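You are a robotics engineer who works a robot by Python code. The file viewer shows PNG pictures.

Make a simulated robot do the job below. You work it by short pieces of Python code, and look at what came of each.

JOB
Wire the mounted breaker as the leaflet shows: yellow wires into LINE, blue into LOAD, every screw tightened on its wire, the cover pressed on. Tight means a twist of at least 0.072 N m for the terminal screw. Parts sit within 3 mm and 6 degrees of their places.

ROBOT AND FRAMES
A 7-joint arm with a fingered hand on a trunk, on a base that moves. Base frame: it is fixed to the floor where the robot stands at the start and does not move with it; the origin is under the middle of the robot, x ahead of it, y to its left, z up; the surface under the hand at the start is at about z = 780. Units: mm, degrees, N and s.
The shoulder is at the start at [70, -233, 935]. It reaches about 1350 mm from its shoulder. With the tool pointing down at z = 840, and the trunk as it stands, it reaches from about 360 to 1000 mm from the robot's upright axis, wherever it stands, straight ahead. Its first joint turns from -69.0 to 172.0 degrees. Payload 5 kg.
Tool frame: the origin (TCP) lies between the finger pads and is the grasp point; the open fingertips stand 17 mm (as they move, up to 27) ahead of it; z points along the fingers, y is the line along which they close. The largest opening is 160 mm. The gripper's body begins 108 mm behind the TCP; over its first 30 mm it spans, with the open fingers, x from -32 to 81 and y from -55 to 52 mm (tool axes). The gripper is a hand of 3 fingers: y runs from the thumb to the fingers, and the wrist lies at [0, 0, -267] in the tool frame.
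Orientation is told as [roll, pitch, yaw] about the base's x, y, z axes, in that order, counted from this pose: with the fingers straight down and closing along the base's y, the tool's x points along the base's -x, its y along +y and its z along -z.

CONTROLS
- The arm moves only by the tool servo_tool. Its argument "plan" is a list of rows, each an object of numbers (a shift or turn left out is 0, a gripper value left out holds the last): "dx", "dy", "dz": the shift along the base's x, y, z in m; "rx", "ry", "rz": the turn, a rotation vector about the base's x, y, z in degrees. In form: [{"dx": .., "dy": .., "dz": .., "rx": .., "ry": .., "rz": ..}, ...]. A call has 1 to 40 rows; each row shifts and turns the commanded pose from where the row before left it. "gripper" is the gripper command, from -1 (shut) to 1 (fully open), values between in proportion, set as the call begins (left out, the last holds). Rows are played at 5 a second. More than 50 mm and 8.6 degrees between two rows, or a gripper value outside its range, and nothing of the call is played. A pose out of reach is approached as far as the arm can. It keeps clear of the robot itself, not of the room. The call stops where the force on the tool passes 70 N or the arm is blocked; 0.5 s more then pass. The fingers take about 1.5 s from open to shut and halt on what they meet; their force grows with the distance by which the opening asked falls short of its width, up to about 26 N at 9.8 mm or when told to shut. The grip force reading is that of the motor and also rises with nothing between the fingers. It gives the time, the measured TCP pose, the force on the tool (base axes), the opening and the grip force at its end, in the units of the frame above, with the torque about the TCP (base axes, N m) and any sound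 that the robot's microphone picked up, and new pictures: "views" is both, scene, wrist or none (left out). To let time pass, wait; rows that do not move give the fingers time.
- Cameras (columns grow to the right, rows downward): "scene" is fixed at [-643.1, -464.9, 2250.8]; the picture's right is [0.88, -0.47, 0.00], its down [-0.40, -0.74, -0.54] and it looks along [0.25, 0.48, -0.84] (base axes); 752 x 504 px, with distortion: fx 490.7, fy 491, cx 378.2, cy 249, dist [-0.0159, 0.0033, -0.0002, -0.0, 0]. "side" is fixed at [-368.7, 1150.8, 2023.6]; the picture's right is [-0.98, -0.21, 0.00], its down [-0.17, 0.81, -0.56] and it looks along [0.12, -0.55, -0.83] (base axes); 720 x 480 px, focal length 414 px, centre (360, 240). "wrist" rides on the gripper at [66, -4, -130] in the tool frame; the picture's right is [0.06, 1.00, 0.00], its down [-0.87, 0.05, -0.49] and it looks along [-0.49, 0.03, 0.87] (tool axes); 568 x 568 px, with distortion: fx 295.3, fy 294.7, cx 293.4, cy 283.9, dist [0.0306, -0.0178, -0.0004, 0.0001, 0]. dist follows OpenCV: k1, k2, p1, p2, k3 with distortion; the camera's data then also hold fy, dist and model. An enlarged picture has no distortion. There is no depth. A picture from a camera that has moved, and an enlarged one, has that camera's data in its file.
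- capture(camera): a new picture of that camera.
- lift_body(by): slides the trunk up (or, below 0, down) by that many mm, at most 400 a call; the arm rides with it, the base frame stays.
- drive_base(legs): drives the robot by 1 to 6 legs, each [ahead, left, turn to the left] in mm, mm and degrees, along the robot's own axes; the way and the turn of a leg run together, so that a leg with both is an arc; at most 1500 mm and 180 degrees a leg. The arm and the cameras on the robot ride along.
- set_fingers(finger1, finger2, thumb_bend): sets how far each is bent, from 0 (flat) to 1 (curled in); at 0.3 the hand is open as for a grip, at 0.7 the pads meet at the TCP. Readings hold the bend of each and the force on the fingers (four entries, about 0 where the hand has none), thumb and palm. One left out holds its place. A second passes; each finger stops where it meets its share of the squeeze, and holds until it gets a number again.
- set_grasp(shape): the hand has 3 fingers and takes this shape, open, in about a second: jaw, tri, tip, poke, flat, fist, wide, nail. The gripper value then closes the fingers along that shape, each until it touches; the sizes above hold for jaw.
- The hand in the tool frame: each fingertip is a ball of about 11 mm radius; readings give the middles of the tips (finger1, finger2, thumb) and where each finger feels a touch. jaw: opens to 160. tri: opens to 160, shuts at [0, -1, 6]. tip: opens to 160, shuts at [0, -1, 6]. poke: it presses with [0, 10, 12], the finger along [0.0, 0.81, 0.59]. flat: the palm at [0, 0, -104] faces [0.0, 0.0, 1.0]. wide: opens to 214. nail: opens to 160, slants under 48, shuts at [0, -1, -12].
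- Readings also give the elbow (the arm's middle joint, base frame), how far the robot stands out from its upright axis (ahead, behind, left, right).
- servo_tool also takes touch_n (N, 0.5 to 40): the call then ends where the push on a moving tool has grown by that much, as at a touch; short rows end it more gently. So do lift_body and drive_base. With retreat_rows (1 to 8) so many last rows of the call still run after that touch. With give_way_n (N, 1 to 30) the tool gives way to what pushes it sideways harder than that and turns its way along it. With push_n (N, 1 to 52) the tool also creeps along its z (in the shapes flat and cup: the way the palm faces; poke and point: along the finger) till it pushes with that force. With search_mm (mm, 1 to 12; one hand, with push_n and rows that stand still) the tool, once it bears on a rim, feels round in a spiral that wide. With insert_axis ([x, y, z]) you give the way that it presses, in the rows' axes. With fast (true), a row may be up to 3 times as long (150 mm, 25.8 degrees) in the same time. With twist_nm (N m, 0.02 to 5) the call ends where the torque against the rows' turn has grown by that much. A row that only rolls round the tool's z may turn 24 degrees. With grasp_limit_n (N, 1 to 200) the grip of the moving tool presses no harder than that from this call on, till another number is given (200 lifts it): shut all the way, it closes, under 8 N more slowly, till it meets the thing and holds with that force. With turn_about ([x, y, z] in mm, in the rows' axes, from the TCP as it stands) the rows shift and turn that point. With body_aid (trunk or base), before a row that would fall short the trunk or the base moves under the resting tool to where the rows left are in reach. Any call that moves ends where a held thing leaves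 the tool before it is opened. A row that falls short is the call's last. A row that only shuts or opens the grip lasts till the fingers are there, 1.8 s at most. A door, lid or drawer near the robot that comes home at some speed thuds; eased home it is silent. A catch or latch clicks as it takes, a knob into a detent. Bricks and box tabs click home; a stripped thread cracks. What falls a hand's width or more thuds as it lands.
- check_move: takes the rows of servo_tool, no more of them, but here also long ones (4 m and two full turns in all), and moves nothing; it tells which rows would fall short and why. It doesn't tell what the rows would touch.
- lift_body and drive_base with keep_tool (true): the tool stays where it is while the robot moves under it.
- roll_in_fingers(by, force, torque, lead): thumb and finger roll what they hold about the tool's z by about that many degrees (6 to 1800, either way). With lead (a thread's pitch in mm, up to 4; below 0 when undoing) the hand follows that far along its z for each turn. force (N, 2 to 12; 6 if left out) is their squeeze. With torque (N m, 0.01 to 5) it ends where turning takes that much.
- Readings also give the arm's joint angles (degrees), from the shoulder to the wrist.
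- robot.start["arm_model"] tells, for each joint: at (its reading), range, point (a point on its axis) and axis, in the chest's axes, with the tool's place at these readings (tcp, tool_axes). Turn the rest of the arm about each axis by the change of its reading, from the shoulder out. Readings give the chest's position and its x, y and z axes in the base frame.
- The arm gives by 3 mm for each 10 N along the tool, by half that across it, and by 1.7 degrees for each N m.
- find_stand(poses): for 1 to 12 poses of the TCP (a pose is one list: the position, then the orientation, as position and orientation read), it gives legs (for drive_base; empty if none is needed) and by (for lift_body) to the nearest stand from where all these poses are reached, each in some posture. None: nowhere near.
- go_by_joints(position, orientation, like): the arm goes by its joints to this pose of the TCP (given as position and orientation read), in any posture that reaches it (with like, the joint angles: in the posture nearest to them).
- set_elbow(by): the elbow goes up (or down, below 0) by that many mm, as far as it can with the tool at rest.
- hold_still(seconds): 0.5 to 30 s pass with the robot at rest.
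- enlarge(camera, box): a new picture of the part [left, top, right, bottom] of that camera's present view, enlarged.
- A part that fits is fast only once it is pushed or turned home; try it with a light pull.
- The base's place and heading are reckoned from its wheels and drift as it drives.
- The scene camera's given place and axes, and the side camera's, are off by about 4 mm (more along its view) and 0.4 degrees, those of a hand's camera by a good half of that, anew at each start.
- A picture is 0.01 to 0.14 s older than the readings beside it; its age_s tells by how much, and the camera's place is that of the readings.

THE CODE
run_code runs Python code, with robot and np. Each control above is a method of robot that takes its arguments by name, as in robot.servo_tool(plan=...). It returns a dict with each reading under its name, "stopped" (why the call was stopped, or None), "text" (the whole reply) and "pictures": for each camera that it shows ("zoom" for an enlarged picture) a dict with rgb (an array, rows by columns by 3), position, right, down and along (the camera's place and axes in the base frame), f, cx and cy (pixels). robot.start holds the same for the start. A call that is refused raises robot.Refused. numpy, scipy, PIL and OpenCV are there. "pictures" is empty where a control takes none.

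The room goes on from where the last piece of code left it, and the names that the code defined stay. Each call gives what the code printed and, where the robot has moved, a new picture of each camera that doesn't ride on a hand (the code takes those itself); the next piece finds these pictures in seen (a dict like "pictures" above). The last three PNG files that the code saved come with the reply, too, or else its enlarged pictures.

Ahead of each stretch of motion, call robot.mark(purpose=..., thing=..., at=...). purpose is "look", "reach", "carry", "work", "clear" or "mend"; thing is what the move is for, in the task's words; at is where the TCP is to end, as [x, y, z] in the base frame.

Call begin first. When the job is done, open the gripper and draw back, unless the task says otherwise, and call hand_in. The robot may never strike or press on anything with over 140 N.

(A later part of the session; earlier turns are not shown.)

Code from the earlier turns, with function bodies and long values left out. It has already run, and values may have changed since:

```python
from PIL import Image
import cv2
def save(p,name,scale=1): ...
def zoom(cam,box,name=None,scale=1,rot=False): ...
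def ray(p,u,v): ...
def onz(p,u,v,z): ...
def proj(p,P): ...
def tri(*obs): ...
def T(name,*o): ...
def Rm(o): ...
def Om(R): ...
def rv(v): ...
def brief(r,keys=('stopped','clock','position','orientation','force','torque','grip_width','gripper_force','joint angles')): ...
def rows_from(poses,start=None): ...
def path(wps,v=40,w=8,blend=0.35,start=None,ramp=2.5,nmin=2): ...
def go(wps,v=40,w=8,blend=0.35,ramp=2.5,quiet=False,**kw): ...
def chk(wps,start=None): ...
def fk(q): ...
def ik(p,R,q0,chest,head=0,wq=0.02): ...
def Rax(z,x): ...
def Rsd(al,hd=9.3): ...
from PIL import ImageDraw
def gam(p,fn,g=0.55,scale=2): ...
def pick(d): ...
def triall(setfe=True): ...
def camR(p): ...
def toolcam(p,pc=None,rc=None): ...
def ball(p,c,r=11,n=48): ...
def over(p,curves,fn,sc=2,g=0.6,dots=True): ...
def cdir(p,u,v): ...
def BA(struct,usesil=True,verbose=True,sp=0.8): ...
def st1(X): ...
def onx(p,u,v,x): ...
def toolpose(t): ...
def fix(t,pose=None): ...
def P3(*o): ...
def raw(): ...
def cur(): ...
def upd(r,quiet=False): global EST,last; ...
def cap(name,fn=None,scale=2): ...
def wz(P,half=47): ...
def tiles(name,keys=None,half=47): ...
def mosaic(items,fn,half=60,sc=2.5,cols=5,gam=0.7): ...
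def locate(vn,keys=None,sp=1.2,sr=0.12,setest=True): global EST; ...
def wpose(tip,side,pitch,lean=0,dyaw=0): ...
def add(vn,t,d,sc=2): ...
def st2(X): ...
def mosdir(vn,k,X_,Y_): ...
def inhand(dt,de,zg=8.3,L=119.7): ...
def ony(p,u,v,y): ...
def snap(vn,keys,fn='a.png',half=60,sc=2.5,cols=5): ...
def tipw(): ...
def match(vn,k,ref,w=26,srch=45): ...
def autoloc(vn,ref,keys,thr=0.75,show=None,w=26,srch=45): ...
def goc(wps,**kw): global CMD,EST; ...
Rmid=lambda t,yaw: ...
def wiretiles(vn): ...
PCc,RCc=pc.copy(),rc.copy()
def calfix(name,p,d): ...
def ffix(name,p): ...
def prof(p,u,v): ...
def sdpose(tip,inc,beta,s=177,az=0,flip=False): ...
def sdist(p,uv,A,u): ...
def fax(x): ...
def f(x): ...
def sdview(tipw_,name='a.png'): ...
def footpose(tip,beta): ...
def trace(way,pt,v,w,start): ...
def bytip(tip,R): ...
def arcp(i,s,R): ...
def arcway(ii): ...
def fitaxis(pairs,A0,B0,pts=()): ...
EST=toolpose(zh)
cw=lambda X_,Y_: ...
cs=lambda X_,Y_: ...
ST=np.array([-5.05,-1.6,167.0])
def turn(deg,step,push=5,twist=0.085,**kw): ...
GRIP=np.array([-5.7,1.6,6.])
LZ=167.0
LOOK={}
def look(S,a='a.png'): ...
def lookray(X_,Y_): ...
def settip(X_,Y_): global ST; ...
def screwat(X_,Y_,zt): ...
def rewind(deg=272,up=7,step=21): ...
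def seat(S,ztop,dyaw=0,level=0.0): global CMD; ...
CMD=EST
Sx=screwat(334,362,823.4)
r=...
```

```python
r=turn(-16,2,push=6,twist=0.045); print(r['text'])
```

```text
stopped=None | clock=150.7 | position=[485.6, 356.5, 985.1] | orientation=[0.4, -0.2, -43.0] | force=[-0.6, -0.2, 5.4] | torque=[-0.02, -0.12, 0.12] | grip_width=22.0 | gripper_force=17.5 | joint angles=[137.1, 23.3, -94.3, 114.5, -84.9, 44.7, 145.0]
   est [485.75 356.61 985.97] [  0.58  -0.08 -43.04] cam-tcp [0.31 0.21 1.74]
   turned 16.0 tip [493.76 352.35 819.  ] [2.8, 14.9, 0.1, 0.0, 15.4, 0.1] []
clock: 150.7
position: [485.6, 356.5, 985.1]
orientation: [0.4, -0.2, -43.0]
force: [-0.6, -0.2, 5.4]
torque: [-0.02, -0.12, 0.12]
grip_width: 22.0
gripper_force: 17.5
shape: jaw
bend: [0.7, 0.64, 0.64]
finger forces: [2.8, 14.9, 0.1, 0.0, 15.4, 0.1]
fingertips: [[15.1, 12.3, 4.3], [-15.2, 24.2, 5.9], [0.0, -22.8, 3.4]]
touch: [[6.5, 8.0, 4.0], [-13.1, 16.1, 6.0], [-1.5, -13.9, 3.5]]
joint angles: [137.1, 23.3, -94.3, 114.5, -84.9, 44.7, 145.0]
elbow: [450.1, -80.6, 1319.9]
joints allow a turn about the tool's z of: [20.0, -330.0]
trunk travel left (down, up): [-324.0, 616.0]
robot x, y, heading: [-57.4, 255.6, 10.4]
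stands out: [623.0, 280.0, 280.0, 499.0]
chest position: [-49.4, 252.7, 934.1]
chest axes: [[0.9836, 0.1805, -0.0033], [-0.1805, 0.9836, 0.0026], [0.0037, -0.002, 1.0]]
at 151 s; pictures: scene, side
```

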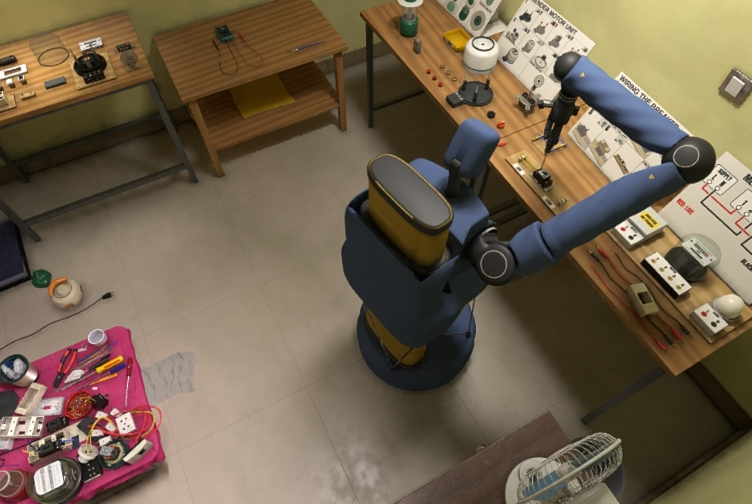

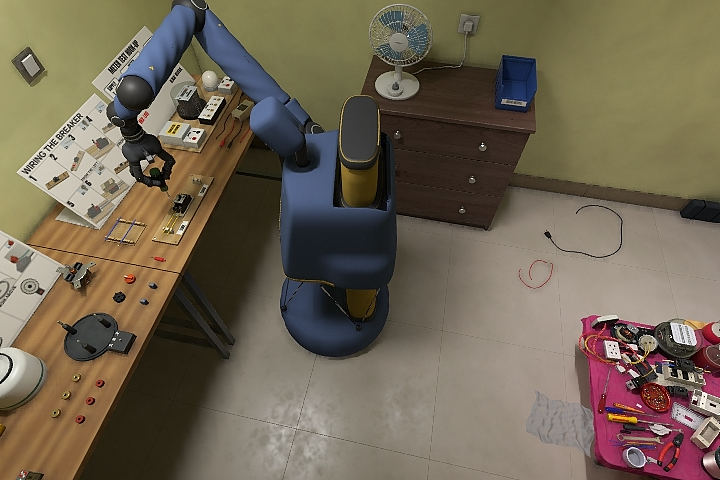

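```python
r=robot.hold_still(seconds=0.6); upd(r); print(r['text'][:400])
z,s=look(np.array([494.35,349.85,822.8]))
```

```text
stopped=None | clock=151.3 | position=[486.1, 356.4, 985.1] | orientation=[0.3, -0.2, -43.0] | force=[0.4, -0.6, 4.6] | torque=[0.01, -0.05, 0.07] | grip_width=22.0 | gripper_force=18.1 | joint angles=[137.9, 23.3, -95.3, 114.5, -83.9, 45.1, 145.0]
   est [486.16 356.66 985.81] [  0.42  -0.08 -43.06] cam-tcp [0.13 0.52 1.43]
clock: 151.3
position: [486.1, 356.4, 985.1]
orientation: [0.3, -0.2, -43.0]
force: [0.4, -0.6, 4.6]
mean force: [0.31, -0.32, 5.52]
torque: [0.01, -0.05, 0.07]
grip_width: 22.0
gripper_force: 18.1
shape: jaw
bend: [0.7, 0.64, 0.64]
finger forces: [2.9, 14.8, 0.0, 0.1, 15.5, 0.0]
fingertips: [[15.1, 12.3, 4.3], [-15.2, 24.2, 5.9], [0.0, -22.8, 3.4]]
touch: [[7.3, 8.2, 4.1], [-12.1, 15.3, 5.7], [-1
predicted junction px [418. 399.]
at 151 s; pictures: scene, side, a.png
```

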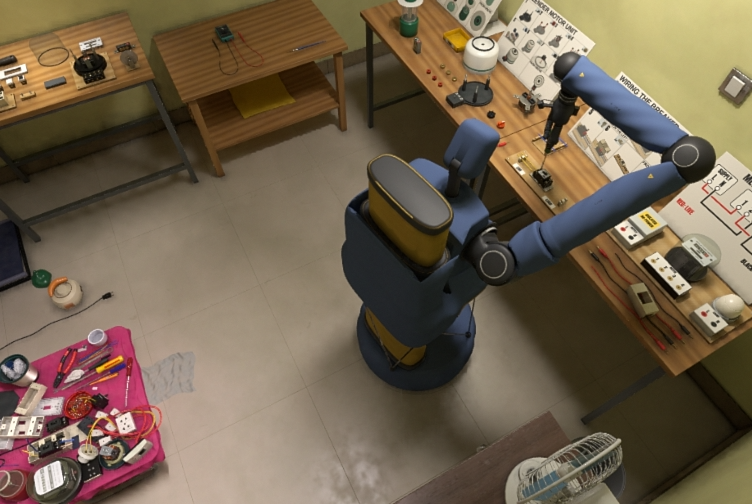

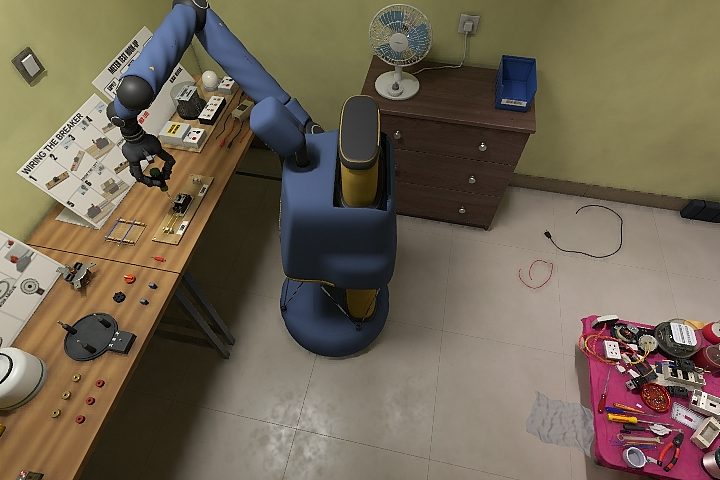

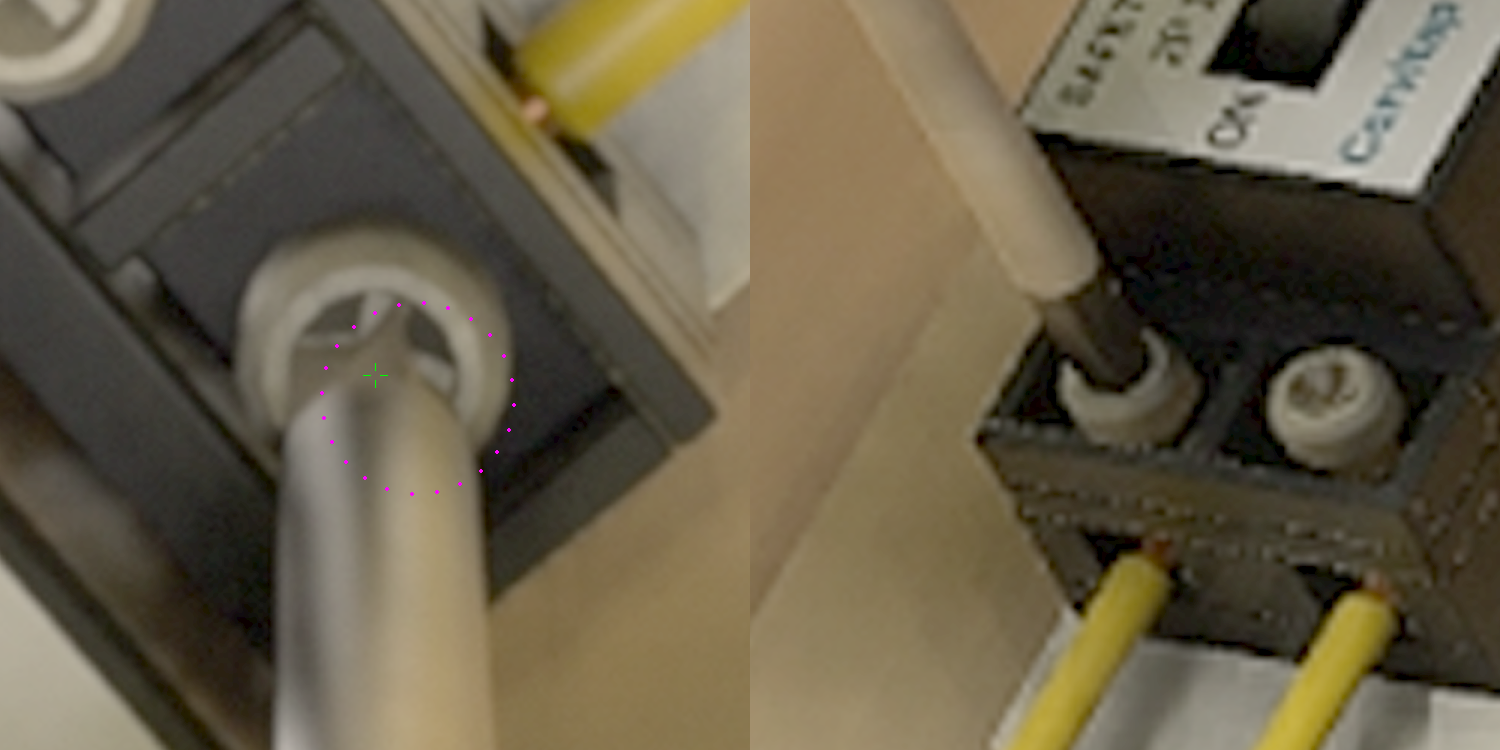

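```python
r=turn(-18,2,push=6,twist=0.045); print(r['text'][:200])
tq=[r['torque'][2]]
for i in range(2):
    r=robot.hold_still(seconds=0.5); tq.append(r['torque'][2])
upd(r); print(tq)
z,s=look(np.array([494.35,349.85,822.8]))
```

```text
stopped=None | clock=153.5 | position=[486.5, 360.0, 984.9] | orientation=[0.4, -0.4, -61.1] | force=[0.8, -0.2, 6.7] | torque=[-0.05, -0.07, 0.09] | grip_width=22.0 | gripper_force=18.3 | joint angles=[137.4, 22.7, -94.9, 113.9, -84.9, 44.7, 162.9]
   est [487.66 360.09 985.74] [  0.44  -0.55 -61.37] cam-tcp [2.32 0.18 1.68]
   turned 17.9 tip [494.21 352.14 818.84] [2.8, 14.8, 0.0, 0.1, 15.3, 0.0] []
clock: 153.5
position: [486.5, 360.0, 984.9]
orientation: [0.4, -0.4, -61.1]
force: [0.8, -0.2, 6.7]
torque: [-0.05, -0.07, 0.09]
grip_width: 22.0
gripper_force: 18.3
shape: jaw
bend: [0.7, 0.64, 0.64
stopped=None | clock=154.5 | position=[486.3, 360.3, 984.9] | orientation=[0.5, -0.3, -61.2] | force=[0.6, -0.5, 6.6] | torque=[-0.05, -0.08, 0.12] | grip_width=22.0 | gripper_force=17.7 | joint angles=[138.2, 22.6, -95.9, 114.1, -83.8, 45.1, 163.1]
   est [487.46 360.37 985.7 ] [  0.45  -0.49 -61.31] cam-tcp [2.31 0.15 1.6 ]
[0.09, 0.08, 0.12]
predicted junction px [410. 376.]
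at 155 s; pictures: scene, side, a.png
```

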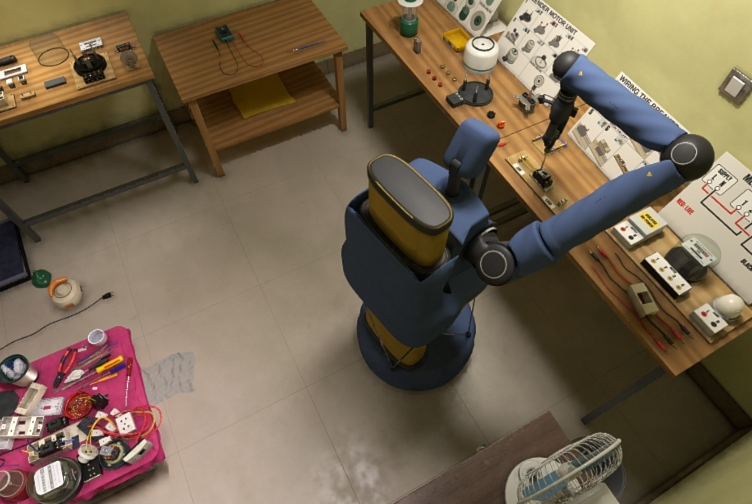

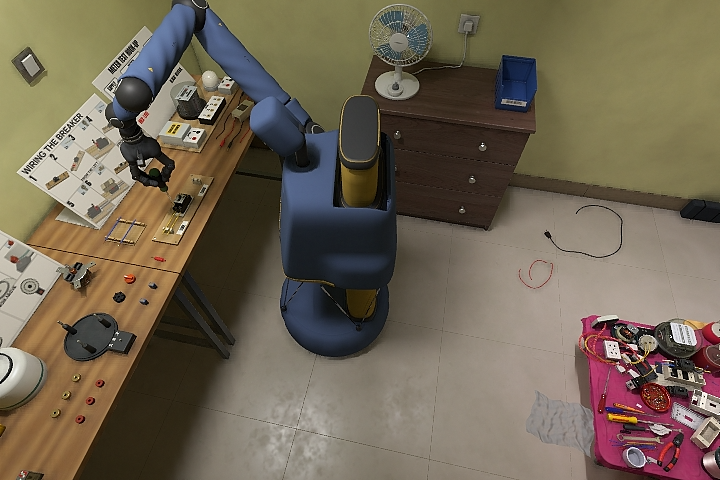

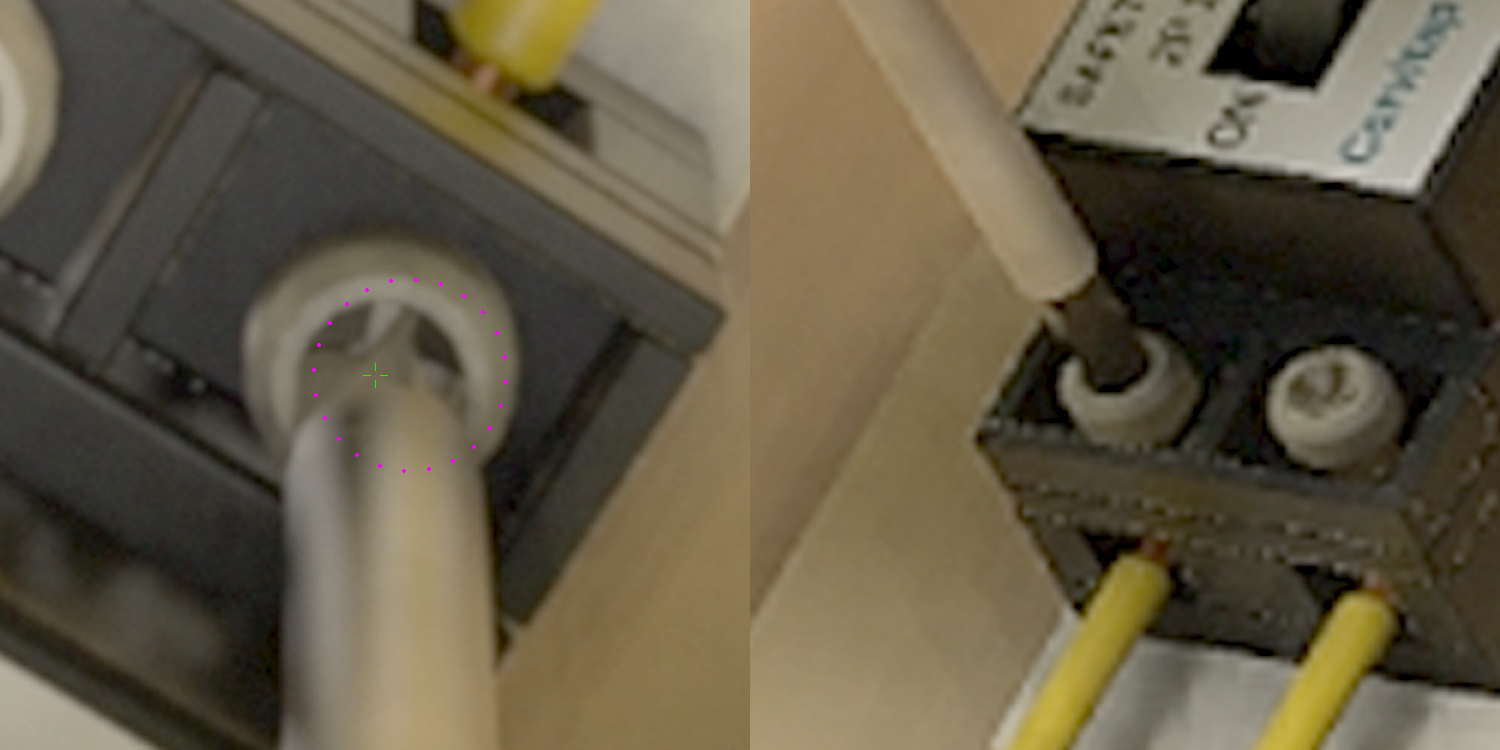

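```python
print([(j['range']) for j in robot.start['arm_model']['joints']] if 'joints' in robot.start['arm_model'] else robot.start['arm_model'])
def look1(S,a='a.png',sc=4):
    z=wz(S); q=fix(z,EST); u,v=proj(q,S); M=np.array([[5,0,375-5*u],[0,5,375-5*v]])
    c=cv2.warpAffine(np.asarray(z['rgb']).astype(np.uint8),M,(750,750),flags=cv2.INTER_CUBIC); im=Image.fromarray((255*(c/255.)**0.55).astype(np.uint8))
    LOOK.update(z=z,u=u,v=v,sc=5); d=ImageDraw.Draw(im); tq=toolcam(z,PCc,RCc)
    J=GRIP+(ST-GRIP)*(LZ-14.5-6)/(LZ-6)
    for t in np.linspace(0,2*np.pi,24,endpoint=False):
        x,y=(proj(tq,J+3.1*np.array([np.cos(t),np.sin(t),0]))-[u,v])*5+375; d.ellipse([x-1.5,y-1.5,x+1.5,y+1.5],fill=(255,0,255))
    LOOK['J']=(proj(tq,J)-[u,v])*5+375
    im.save(a); print('predicted junction px',LOOK['J'].round(0)); return z
def rewind2(deg,up=7,step=18,ease=0,shift=(0,0,0)):
    n=int(np.ceil(deg/step))+1; wts=np.ones(n);wts[0]=wts[-1]=0.5;wts/=wts.sum()
    rows=([dict(rz=ease/2),dict(rz=ease/2)] if ease else [])+[dict(dz=up*0.35/1000),dict(dz=up*0.45/1000),dict(dz=up*0.2/1000)]+[dict(rz=float(w*(deg-ease)),dx=float(w*shift[0]/1000),dy=float(w*shift[1]/1000),dz=float(w*shift[2]/1000)) for w in wts]
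    r=robot.servo_tool(plan=rows,turn_about=[float(v) for v in EST[1]@ST],fast=True)
    upd(r); print(r['finger forces'],r['fingertips']); return r
settip(385,482)
r=rewind2(96,up=7.5,ease=6)
z=look1(np.array([494.35,349.85,822.6]))
```

```text
{'at': [149.47, -4.17, -117.45, 74.24, -83.68, 64.74, 66.47], 'range': [[-66.0, 170.0], [-23.0, 147.0], [-147.0, 147.0], [2.0, 144.0], [-84.0, 84.0], [-115.0, 115.0], [-172.0, 172.0]], 'point': [[66.5, -144.4, 0.9], [66.5, -232.4, 1.0], [151.4, -220.0, 146.0], [363.1, -157.8, 473.5], [584.8, 205.5, 488.8], [663.1, 171.5, 449.2], [663.5, 171.4, 394.2]], 'axis': [[0.0, -1.0, 0.0009], [0.8632, -0.0004, -0.5048], [0.5035, 0.0735, 0.8609], [-0.7829, 0.4602, 0.4186], [0.3853, -0.1696, 0.9071], [0.3992, 0.9169, 0.0018], [0.0065, -0.0009, -1.0]], 'slides': [False, False, False, False, False, False, False], 'tcp': [664.9, 171.2, 182.4], 'tool_axes': [[-1.0, -0.0001, -0.0065], [-0.0001, 1.0, -0.0009], [0.0065, -0.0009, -1.0]]}
ST [-12.37  -0.02 167.  ] tip [495.21 348.9  818.81]
stopped=None | clock=157.3 | position=[484.2, 338.9, 991.6] | orientation=[0.3, -0.4, 34.8] | force=[-0.4, -0.1, 0.3] | torque=[0.04, 0.0, 0.01] | grip_width=21.4 | gripper_force=18.1 | joint angles=[151.4, 22.8, -112.1, 117.0, -66.2, 51.1, 69.9]
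   est [484.28 339.78 991.79] [ 0.4  -0.39 34.76] cam-tcp [0.16 1.76 0.39]
[2.8, 12.9, 0.1, 0.0, 14.0, 0.0] [[15.1, 12.3, 4.3], [-14.5, 24.8, 6.8], [0.0, -22.8, 3.4]]
predicted junction px [339. 480.]
at 157 s; pictures: scene, side, a.png
```

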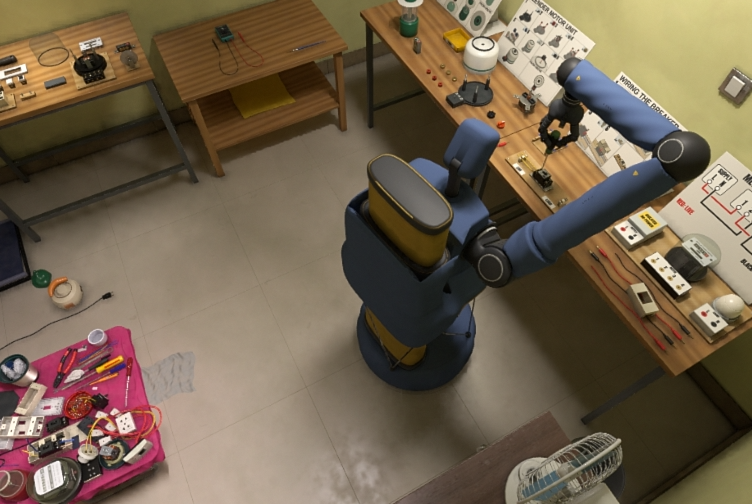

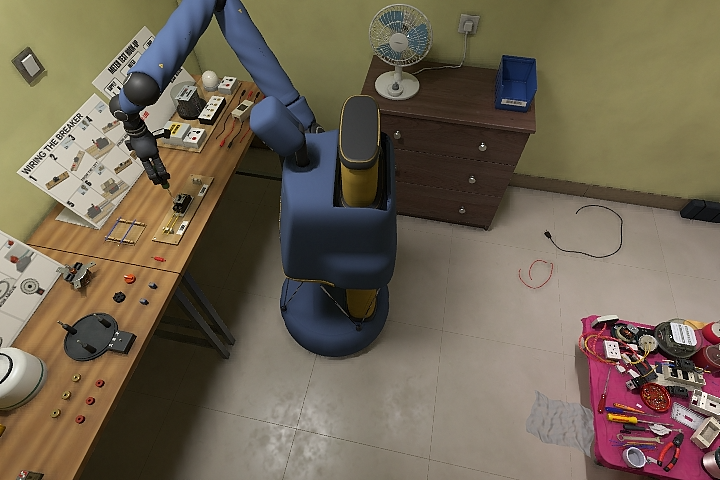

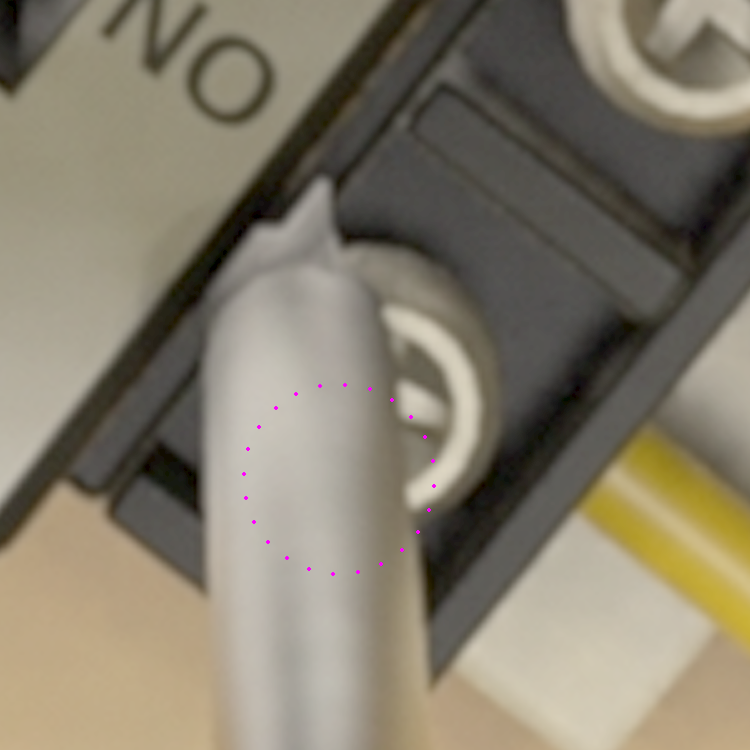

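```python
settip(298,358); Sx=screwat(368,412,822.6); print(Sx); z,s=look(np.array([494.35,349.85,822.6]))
```

```text
ST [ -8.12  -1.73 167.  ] tip [492.22 344.58 824.84]
[495.5  350.45 822.6 ]
predicted junction px [298. 358.]
at 157 s; pictures: a.png
```

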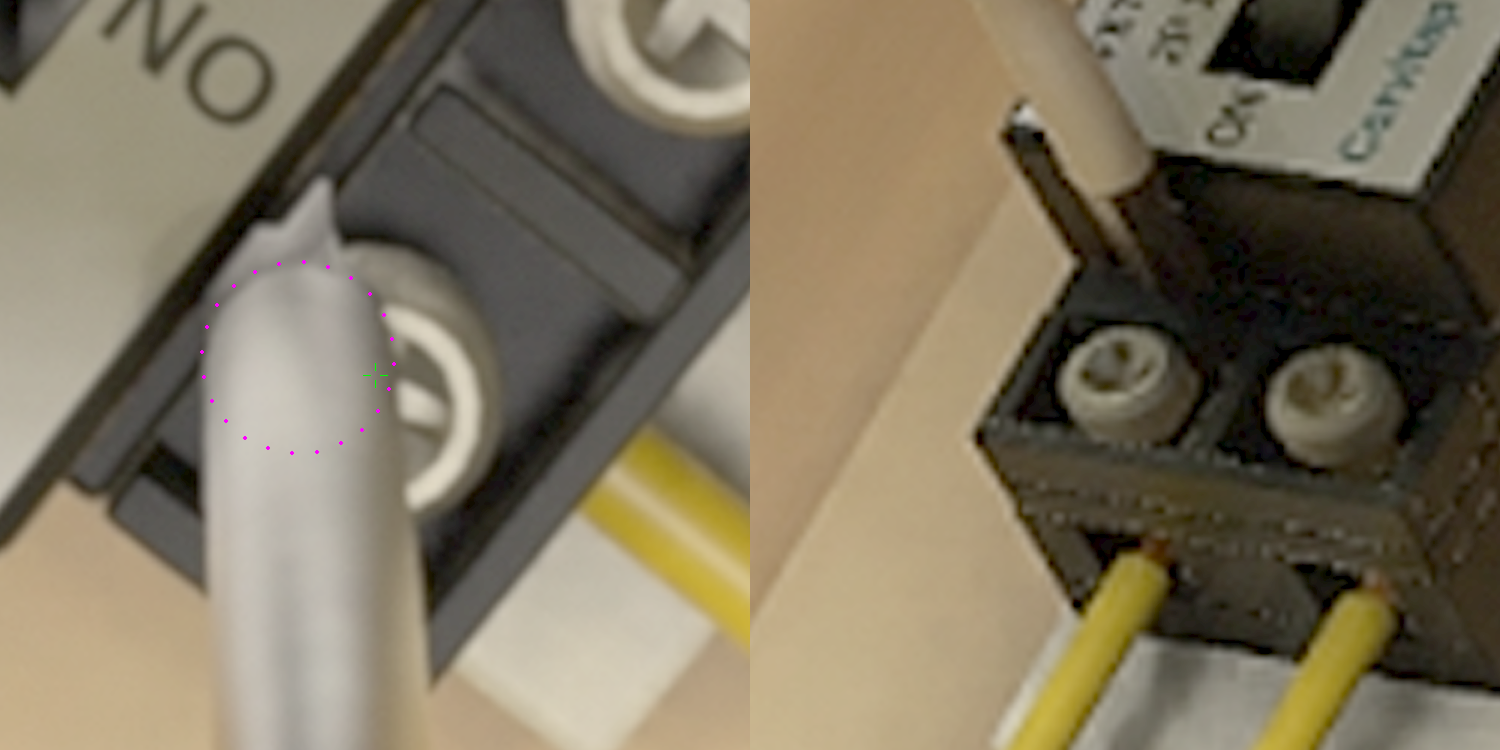

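```python
def hover(Sx,zt,dyaw=0,v=2.2):
    global CMD
    CMD=EST; R=Rm(Om(EST[1])+[0,0,dyaw])
    return goc([bytip([Sx[0],Sx[1],zt],R)],v=v,ramp=1.2,blend=0.2)
r=hover(Sx,824.8)
z=look1(np.array([494.35,349.85,822.6]))
```

```text
stopped=None | clock=158.5 | position=[488.4, 343.7, 991.6] | orientation=[0.2, -0.3, 34.6] | force=[0.1, 0.2, -1.1] | torque=[-0.02, 0.02, 0.03] | grip_width=21.4 | gripper_force=18.2 | joint angles=[151.2, 22.2, -112.1, 116.3, -66.3, 51.0, 69.9]
   est [487.49 344.16 991.74] [ 0.3  -0.48 34.45] cam-tcp [-1.82  0.91  0.28]
predicted junction px [330. 519.]
at 159 s; pictures: scene, side, a.png
```

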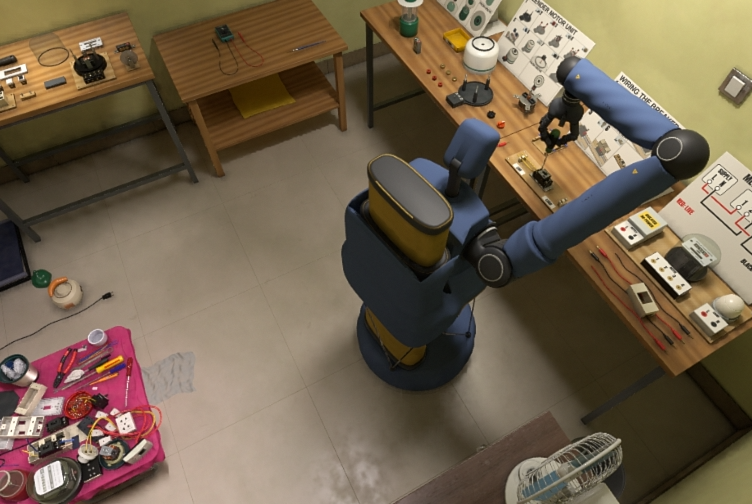

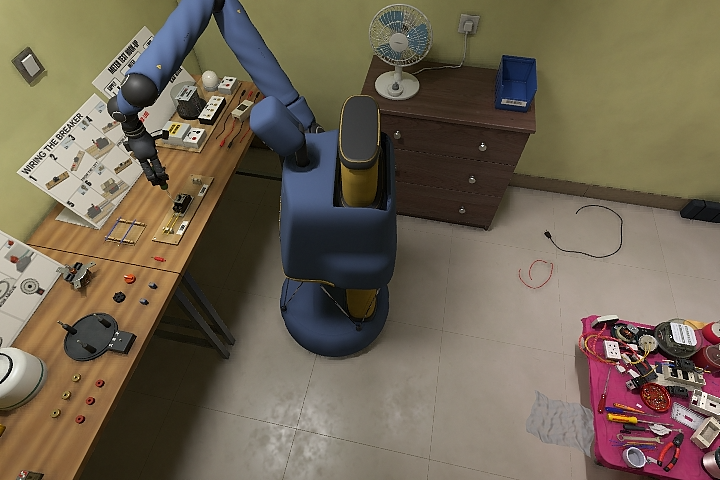

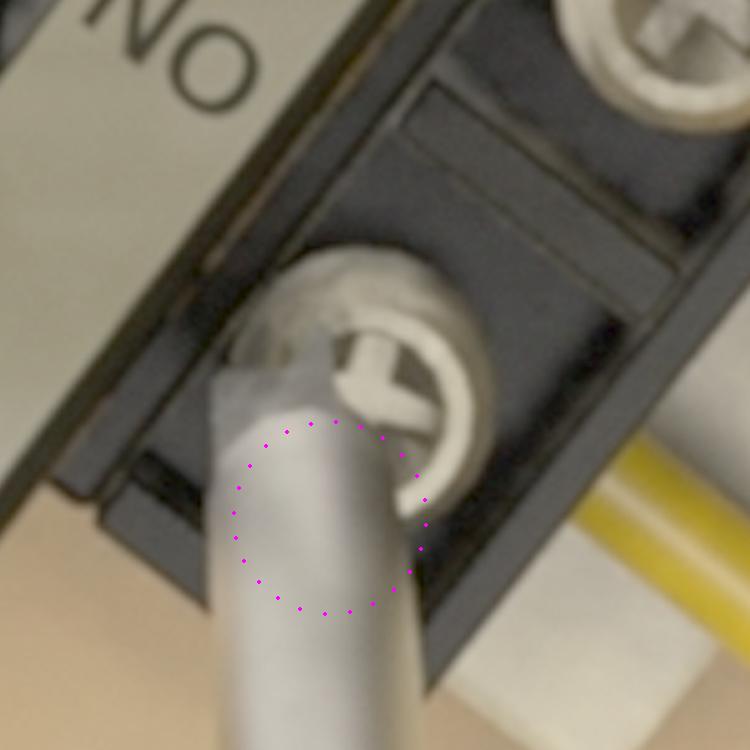

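```python
settip(305,503); Sx=screwat(362,415,822.6); print(Sx)
dep=seat(Sx,822.6)
z=look1(np.array([494.35,349.85,822.6]))
```

```text
ST [ -7.62  -2.66 167.  ] tip [495.94 347.79 824.8 ]
[495.69 350.33 822.6 ]
stopped=stopped in row 7: the force on the tool changed by as much as was asked; the commanded pose now lies on the row's line, as far along as the tool got | clock=160.4 | position=[488.5, 346.9, 986.0] | orientation=[0.3, -0.3, 35.0] | force=[-0.7, 0.0, 0.1] | torque=[-0.03, 0.01, 0.02] | grip_width=21.9 | gripper_force=18.1 | joint angles=[150.6, 22.0, -111.9, 116.5, -66.1, 50.5, 69.9]
   est [487.7  347.7  986.36] [ 0.34 -0.34 35.09] cam-tcp [-1.61  1.6   0.73]
seated depth 3.2
predicted junction px [392. 520.]
at 160 s; pictures: scene, side, a.png
```

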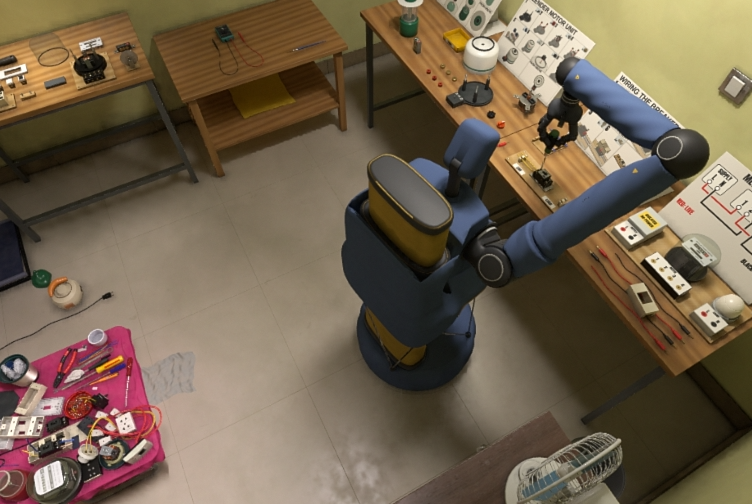

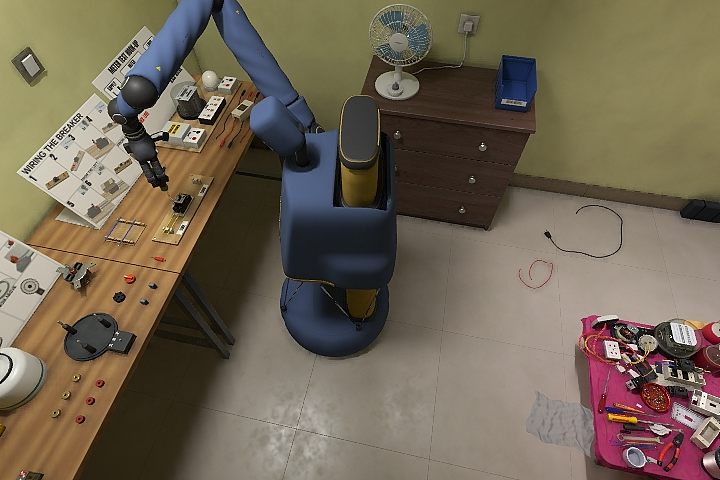

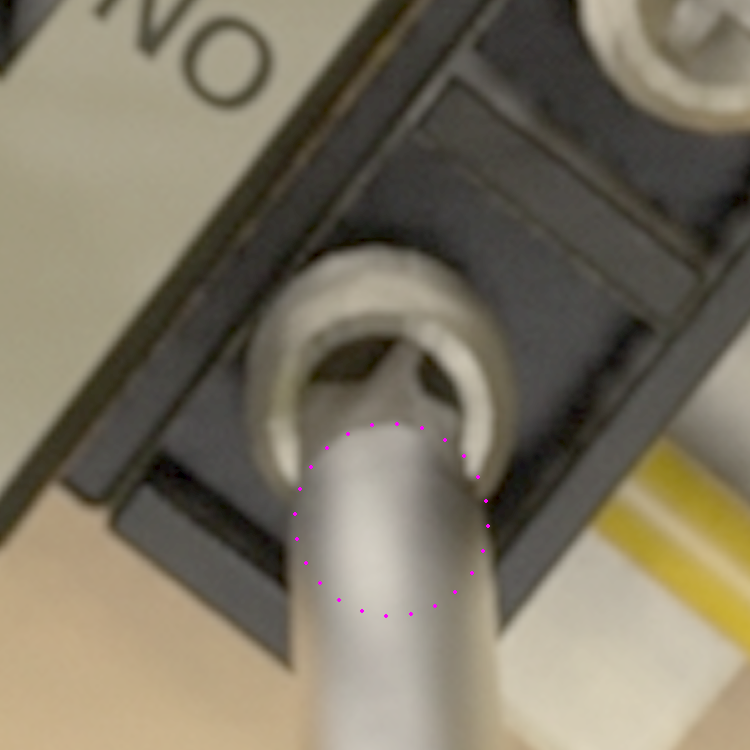

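```python
r=turn(-60,2.5,push=6,twist=0.11); print(r['text'][:330])
z=look1(np.array([494.35,349.85,822.6]))
```

```text
stopped=stopped in row 5: the torque grew by the amount asked; the commanded pose is now the measured one | clock=162.3 | position=[487.0, 347.5, 986.6] | orientation=[0.1, -0.7, 25.7] | force=[-0.5, 0.5, -0.4] | torque=[-0.01, 0.01, 0.05] | grip_width=22.0 | gripper_force=17.9 | joint angles=[149.7, 22.2, -110.5, 116.5, -67.5, 49.8, 79.3]
   est [486.65 347.88 987.22] [ 0.17 -0.54 25.67] cam-tcp [-0.71  0.76  1.24]
   turned 9.4 tip [495.87 349.9  820.29] [3.2, 13.8, 0.0, 0.0, 16.0, 0.0] []
clock: 162.3
position: [487.0, 347.5, 986.6]
orientation: [0.1, -0.7, 25.7]
force: [-0.5, 0.5, -0.4]
torque: [-0.01, 0.01, 0.05]
grip_width: 22.0
gripper_force: 17.9
shape: jaw
bend: [0.7, 0.63, 0.64]
finger forces: [3.2, 13.8, 0.0, 0.0, 16.0, 0.0]
fingertips: [[14.9, 12.1, 3.1], [-15.2, 24.2, 6.0], [0.0, -22.8, 3.4]]
touch: [[6
predicted junction px [362. 508.]
at 162 s; pictures: scene, side, a.png
```

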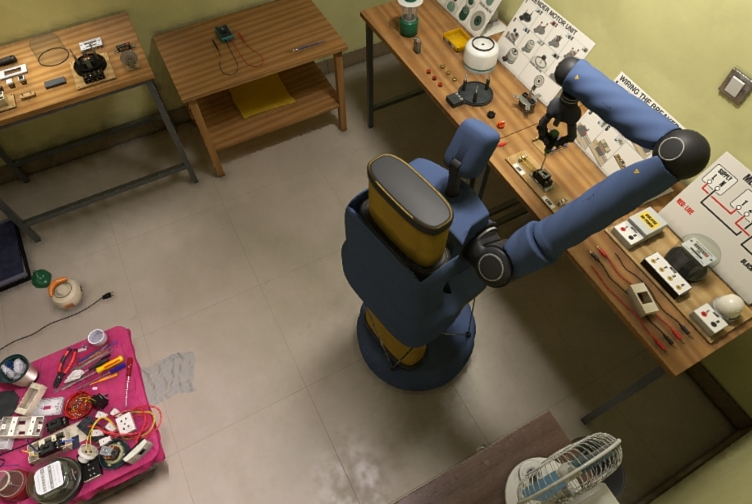

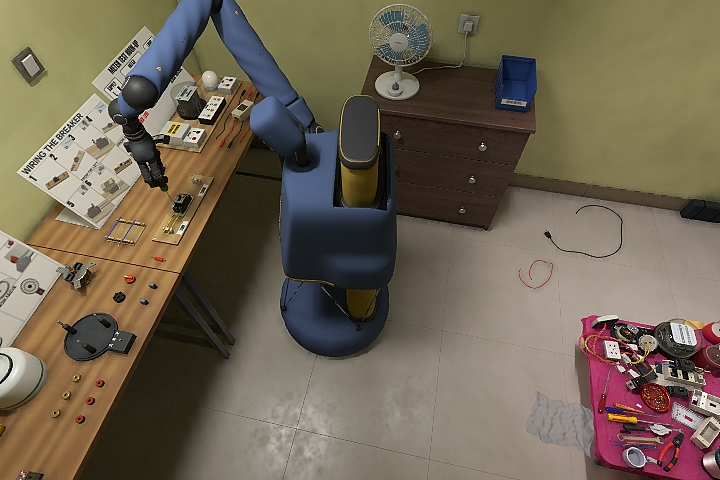

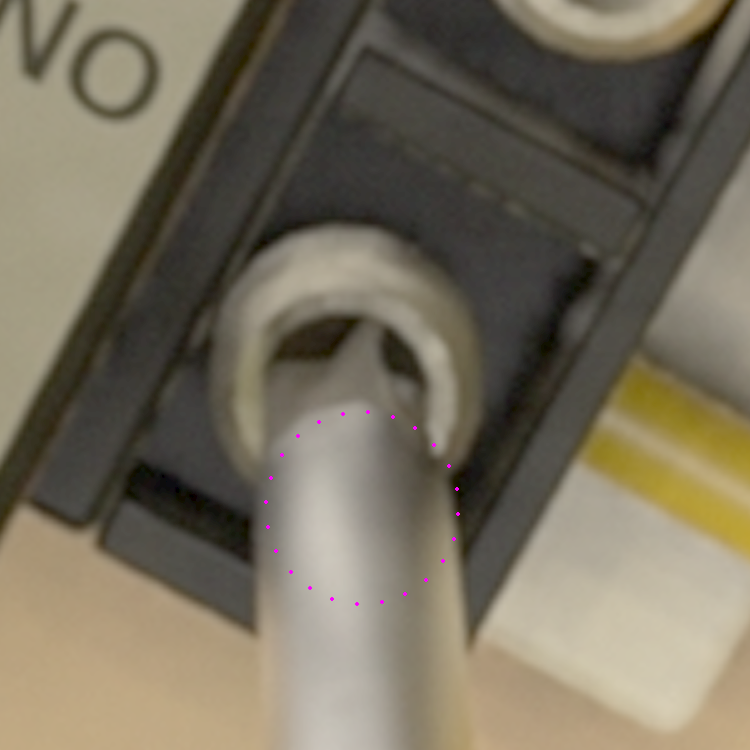

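```python
SN=np.array([476.36,349.84,825.7])
tip=EST[0]+EST[1]@ST; print(tip)
robot.mark(purpose='reach',thing='near LINE screw',at=[474,358,995])
r=rewind2(247,up=8.5,ease=4,step=21,shift=(-18.0,0.3,0))
print(r['text'].split('joints allow')[1][:50])
z=look1(SN)
```

```text
[495.87 349.9  820.29]
stopped=None | clock=166.5 | position=[478.8, 360.0, 994.1] | orientation=[0.1, -0.8, -87.5] | force=[-0.1, 0.9, -0.5] | torque=[-0.02, -0.03, 0.01] | grip_width=22.7 | gripper_force=17.5 | joint angles=[166.5, 11.8, -132.8, 117.1, -36.2, 57.5, -157.9]
   est [479.14 360.32 994.65] [  0.1   -0.84 -87.43] cam-tcp [0.67 0.65 1.09]
[2.5, 14.0, 0.1, 0.0, 14.9, 0.1] [[14.9, 12.1, 3.1], [-15.2, 24.2, 6.0], [0.0, -22.8, 3.4]]
 a turn about the tool's z of: [340.0, -10.0]
trun
predicted junction px [408. 496.]
at 166 s; pictures: scene, side, a.png
```

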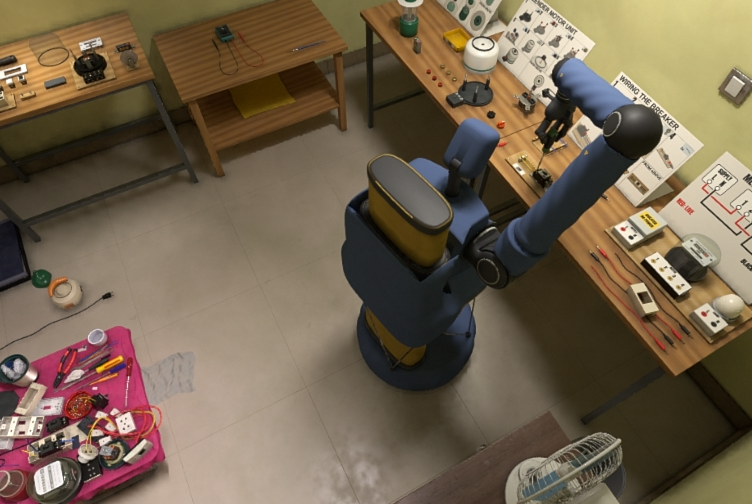

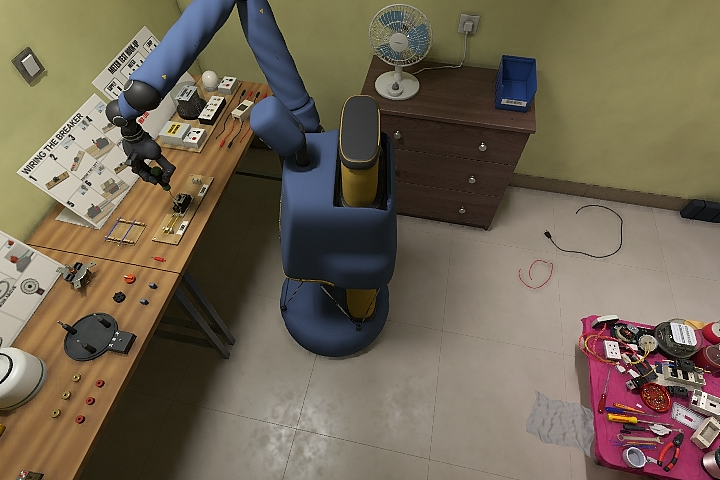

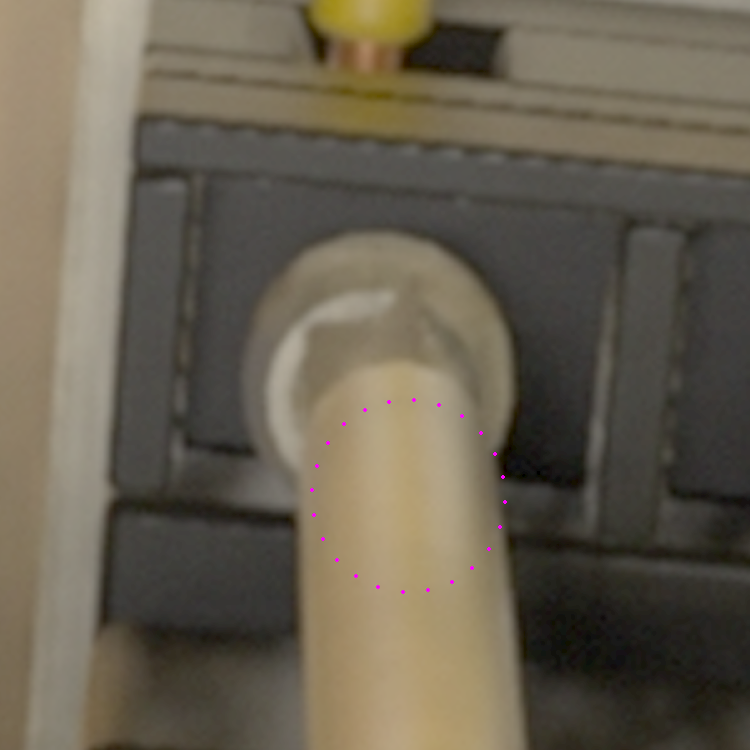

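```python
settip(398,458); Sx=screwat(374,398,825.7); print(Sx)
dep=seat(Sx,825.7,dyaw=6)
z=look1(SN)
```

```text
ST [ -6.29  -3.1  167.  ] tip [476.73 351.46 827.75]
[476.4  349.06 825.7 ]
stopped=stopped in row 8: the force on the tool changed by as much as was asked; the commanded pose now lies on the row's line, as far along as the tool got | clock=168.6 | position=[477.1, 358.1, 988.0] | orientation=[0.2, -0.7, -81.7] | force=[-1.0, -0.7, -1.0] | torque=[-0.03, -0.01, 0.01] | grip_width=23.3 | gripper_force=17.9 | joint angles=[160.8, 16.2, -124.3, 117.4, -48.8, 54.8, -167.3]
   est [476.71 357.85 988.97] [  0.33  -0.7  -81.73] cam-tcp [-0.79 -0.51  1.94]
seated depth 3.7
predicted junction px [363. 472.]
at 169 s; pictures: scene, side, a.png
```

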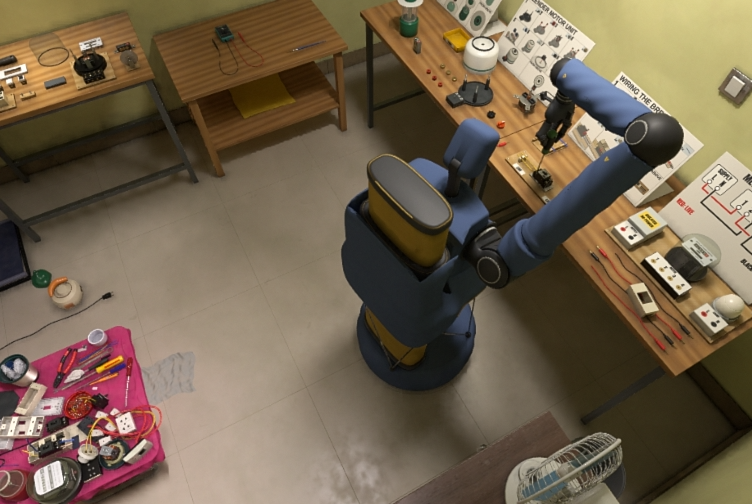

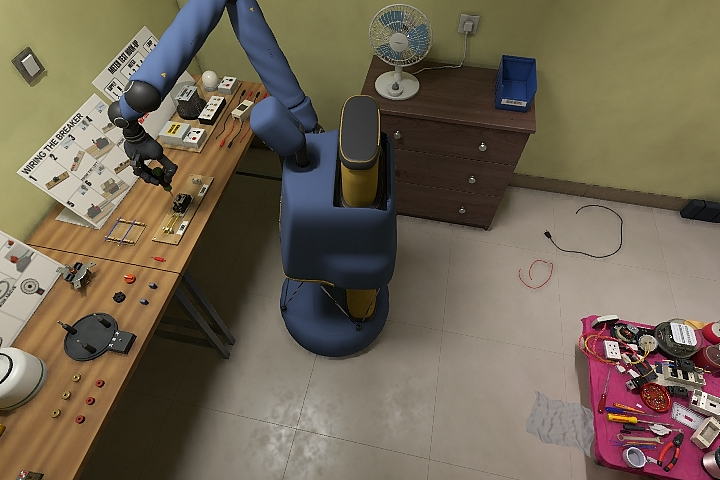

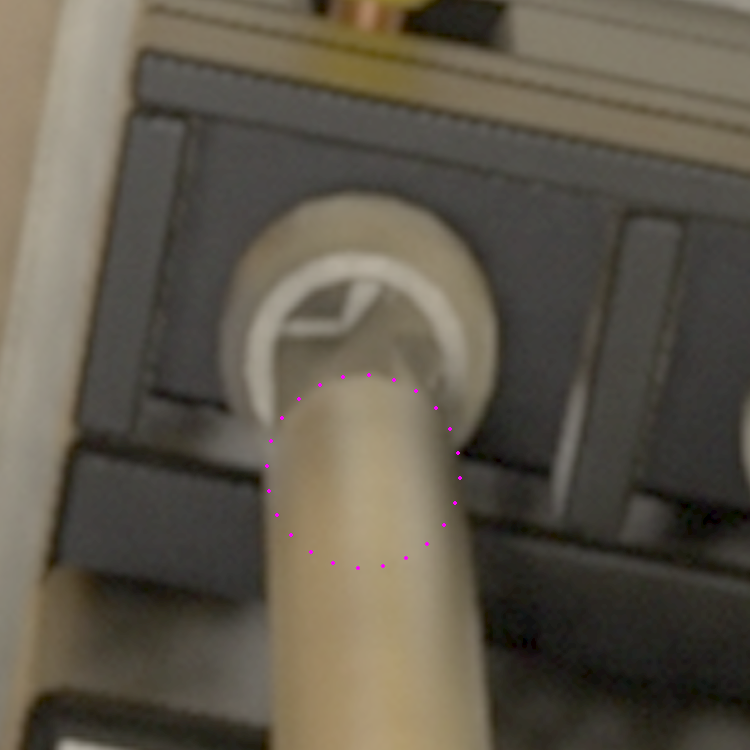

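```python
robot.mark(purpose='work',thing='near LINE screw',at=[477,358,988])
TOT=0
y0=Om(EST[1])[2]
r=turn(-276,7.0)
print(r['text'][:120]); TOT+=276
if not r['stopped']:
    z=look1(SN-[0,0,0.8],'b.png')
    r=rewind2(272,up=7,ease=0,step=21)
    z=look1(SN-[0,0,0.8])
```

```text
stopped=None | clock=177.0 | position=[468.7, 349.9, 987.5] | orientation=[-0.1, -0.5, 2.4] | force=[0.8, -0.3, 3.6] | torque=[0.0, 0.0, 0.02] | grip_width=21.6 | gripper_force=17.9 | joint angles=[138.5, 23.8, -94.2, 116.6, -83.7, 45.8, 101.7]
   est [468.7  350.42 987.19] [-0.05 -0.5   2.35] cam-tcp [ 0.01  1.03 -0.63]
   turned 269.0 tip [476.57 347.48 820.25] [2.1, 15.5, 0.0, 0.0, 16.1, 0.0] []
clock: 177.0
position: [468.7, 349.9, 987.5]
orientation: [-0.1, -0.5, 2.4]
force: [0.8, -0.3, 3.6]
torque: [0.0, 0.0, 0
predicted junction px [313. 450.]
stopped=None | clock=180.8 | position=[479.6, 356.0, 992.9] | orientation=[0.1, -0.5, -85.7] | force=[-0.3, 0.1, -0.8] | torque=[0.02, 0.01, 0.0] | grip_width=21.6 | gripper_force=18.0 | joint angles=[158.1, 17.9, -120.6, 116.6, -54.6, 54.4, -165.8]
   est [478.75 356.12 993.27] [  0.05  -0.55 -85.74] cam-tcp [-1.69  0.24  0.75]
[2.0, 15.2, 0.1, 0.1, 15.7, 0.0] [[15.0, 12.4, 3.9], [-15.2, 23.1, 6.1], [0.1, -21.7, 4.4]]
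predicted junction px [377. 554.]
at 181 s; pictures: scene, side, b.png, a.png
```

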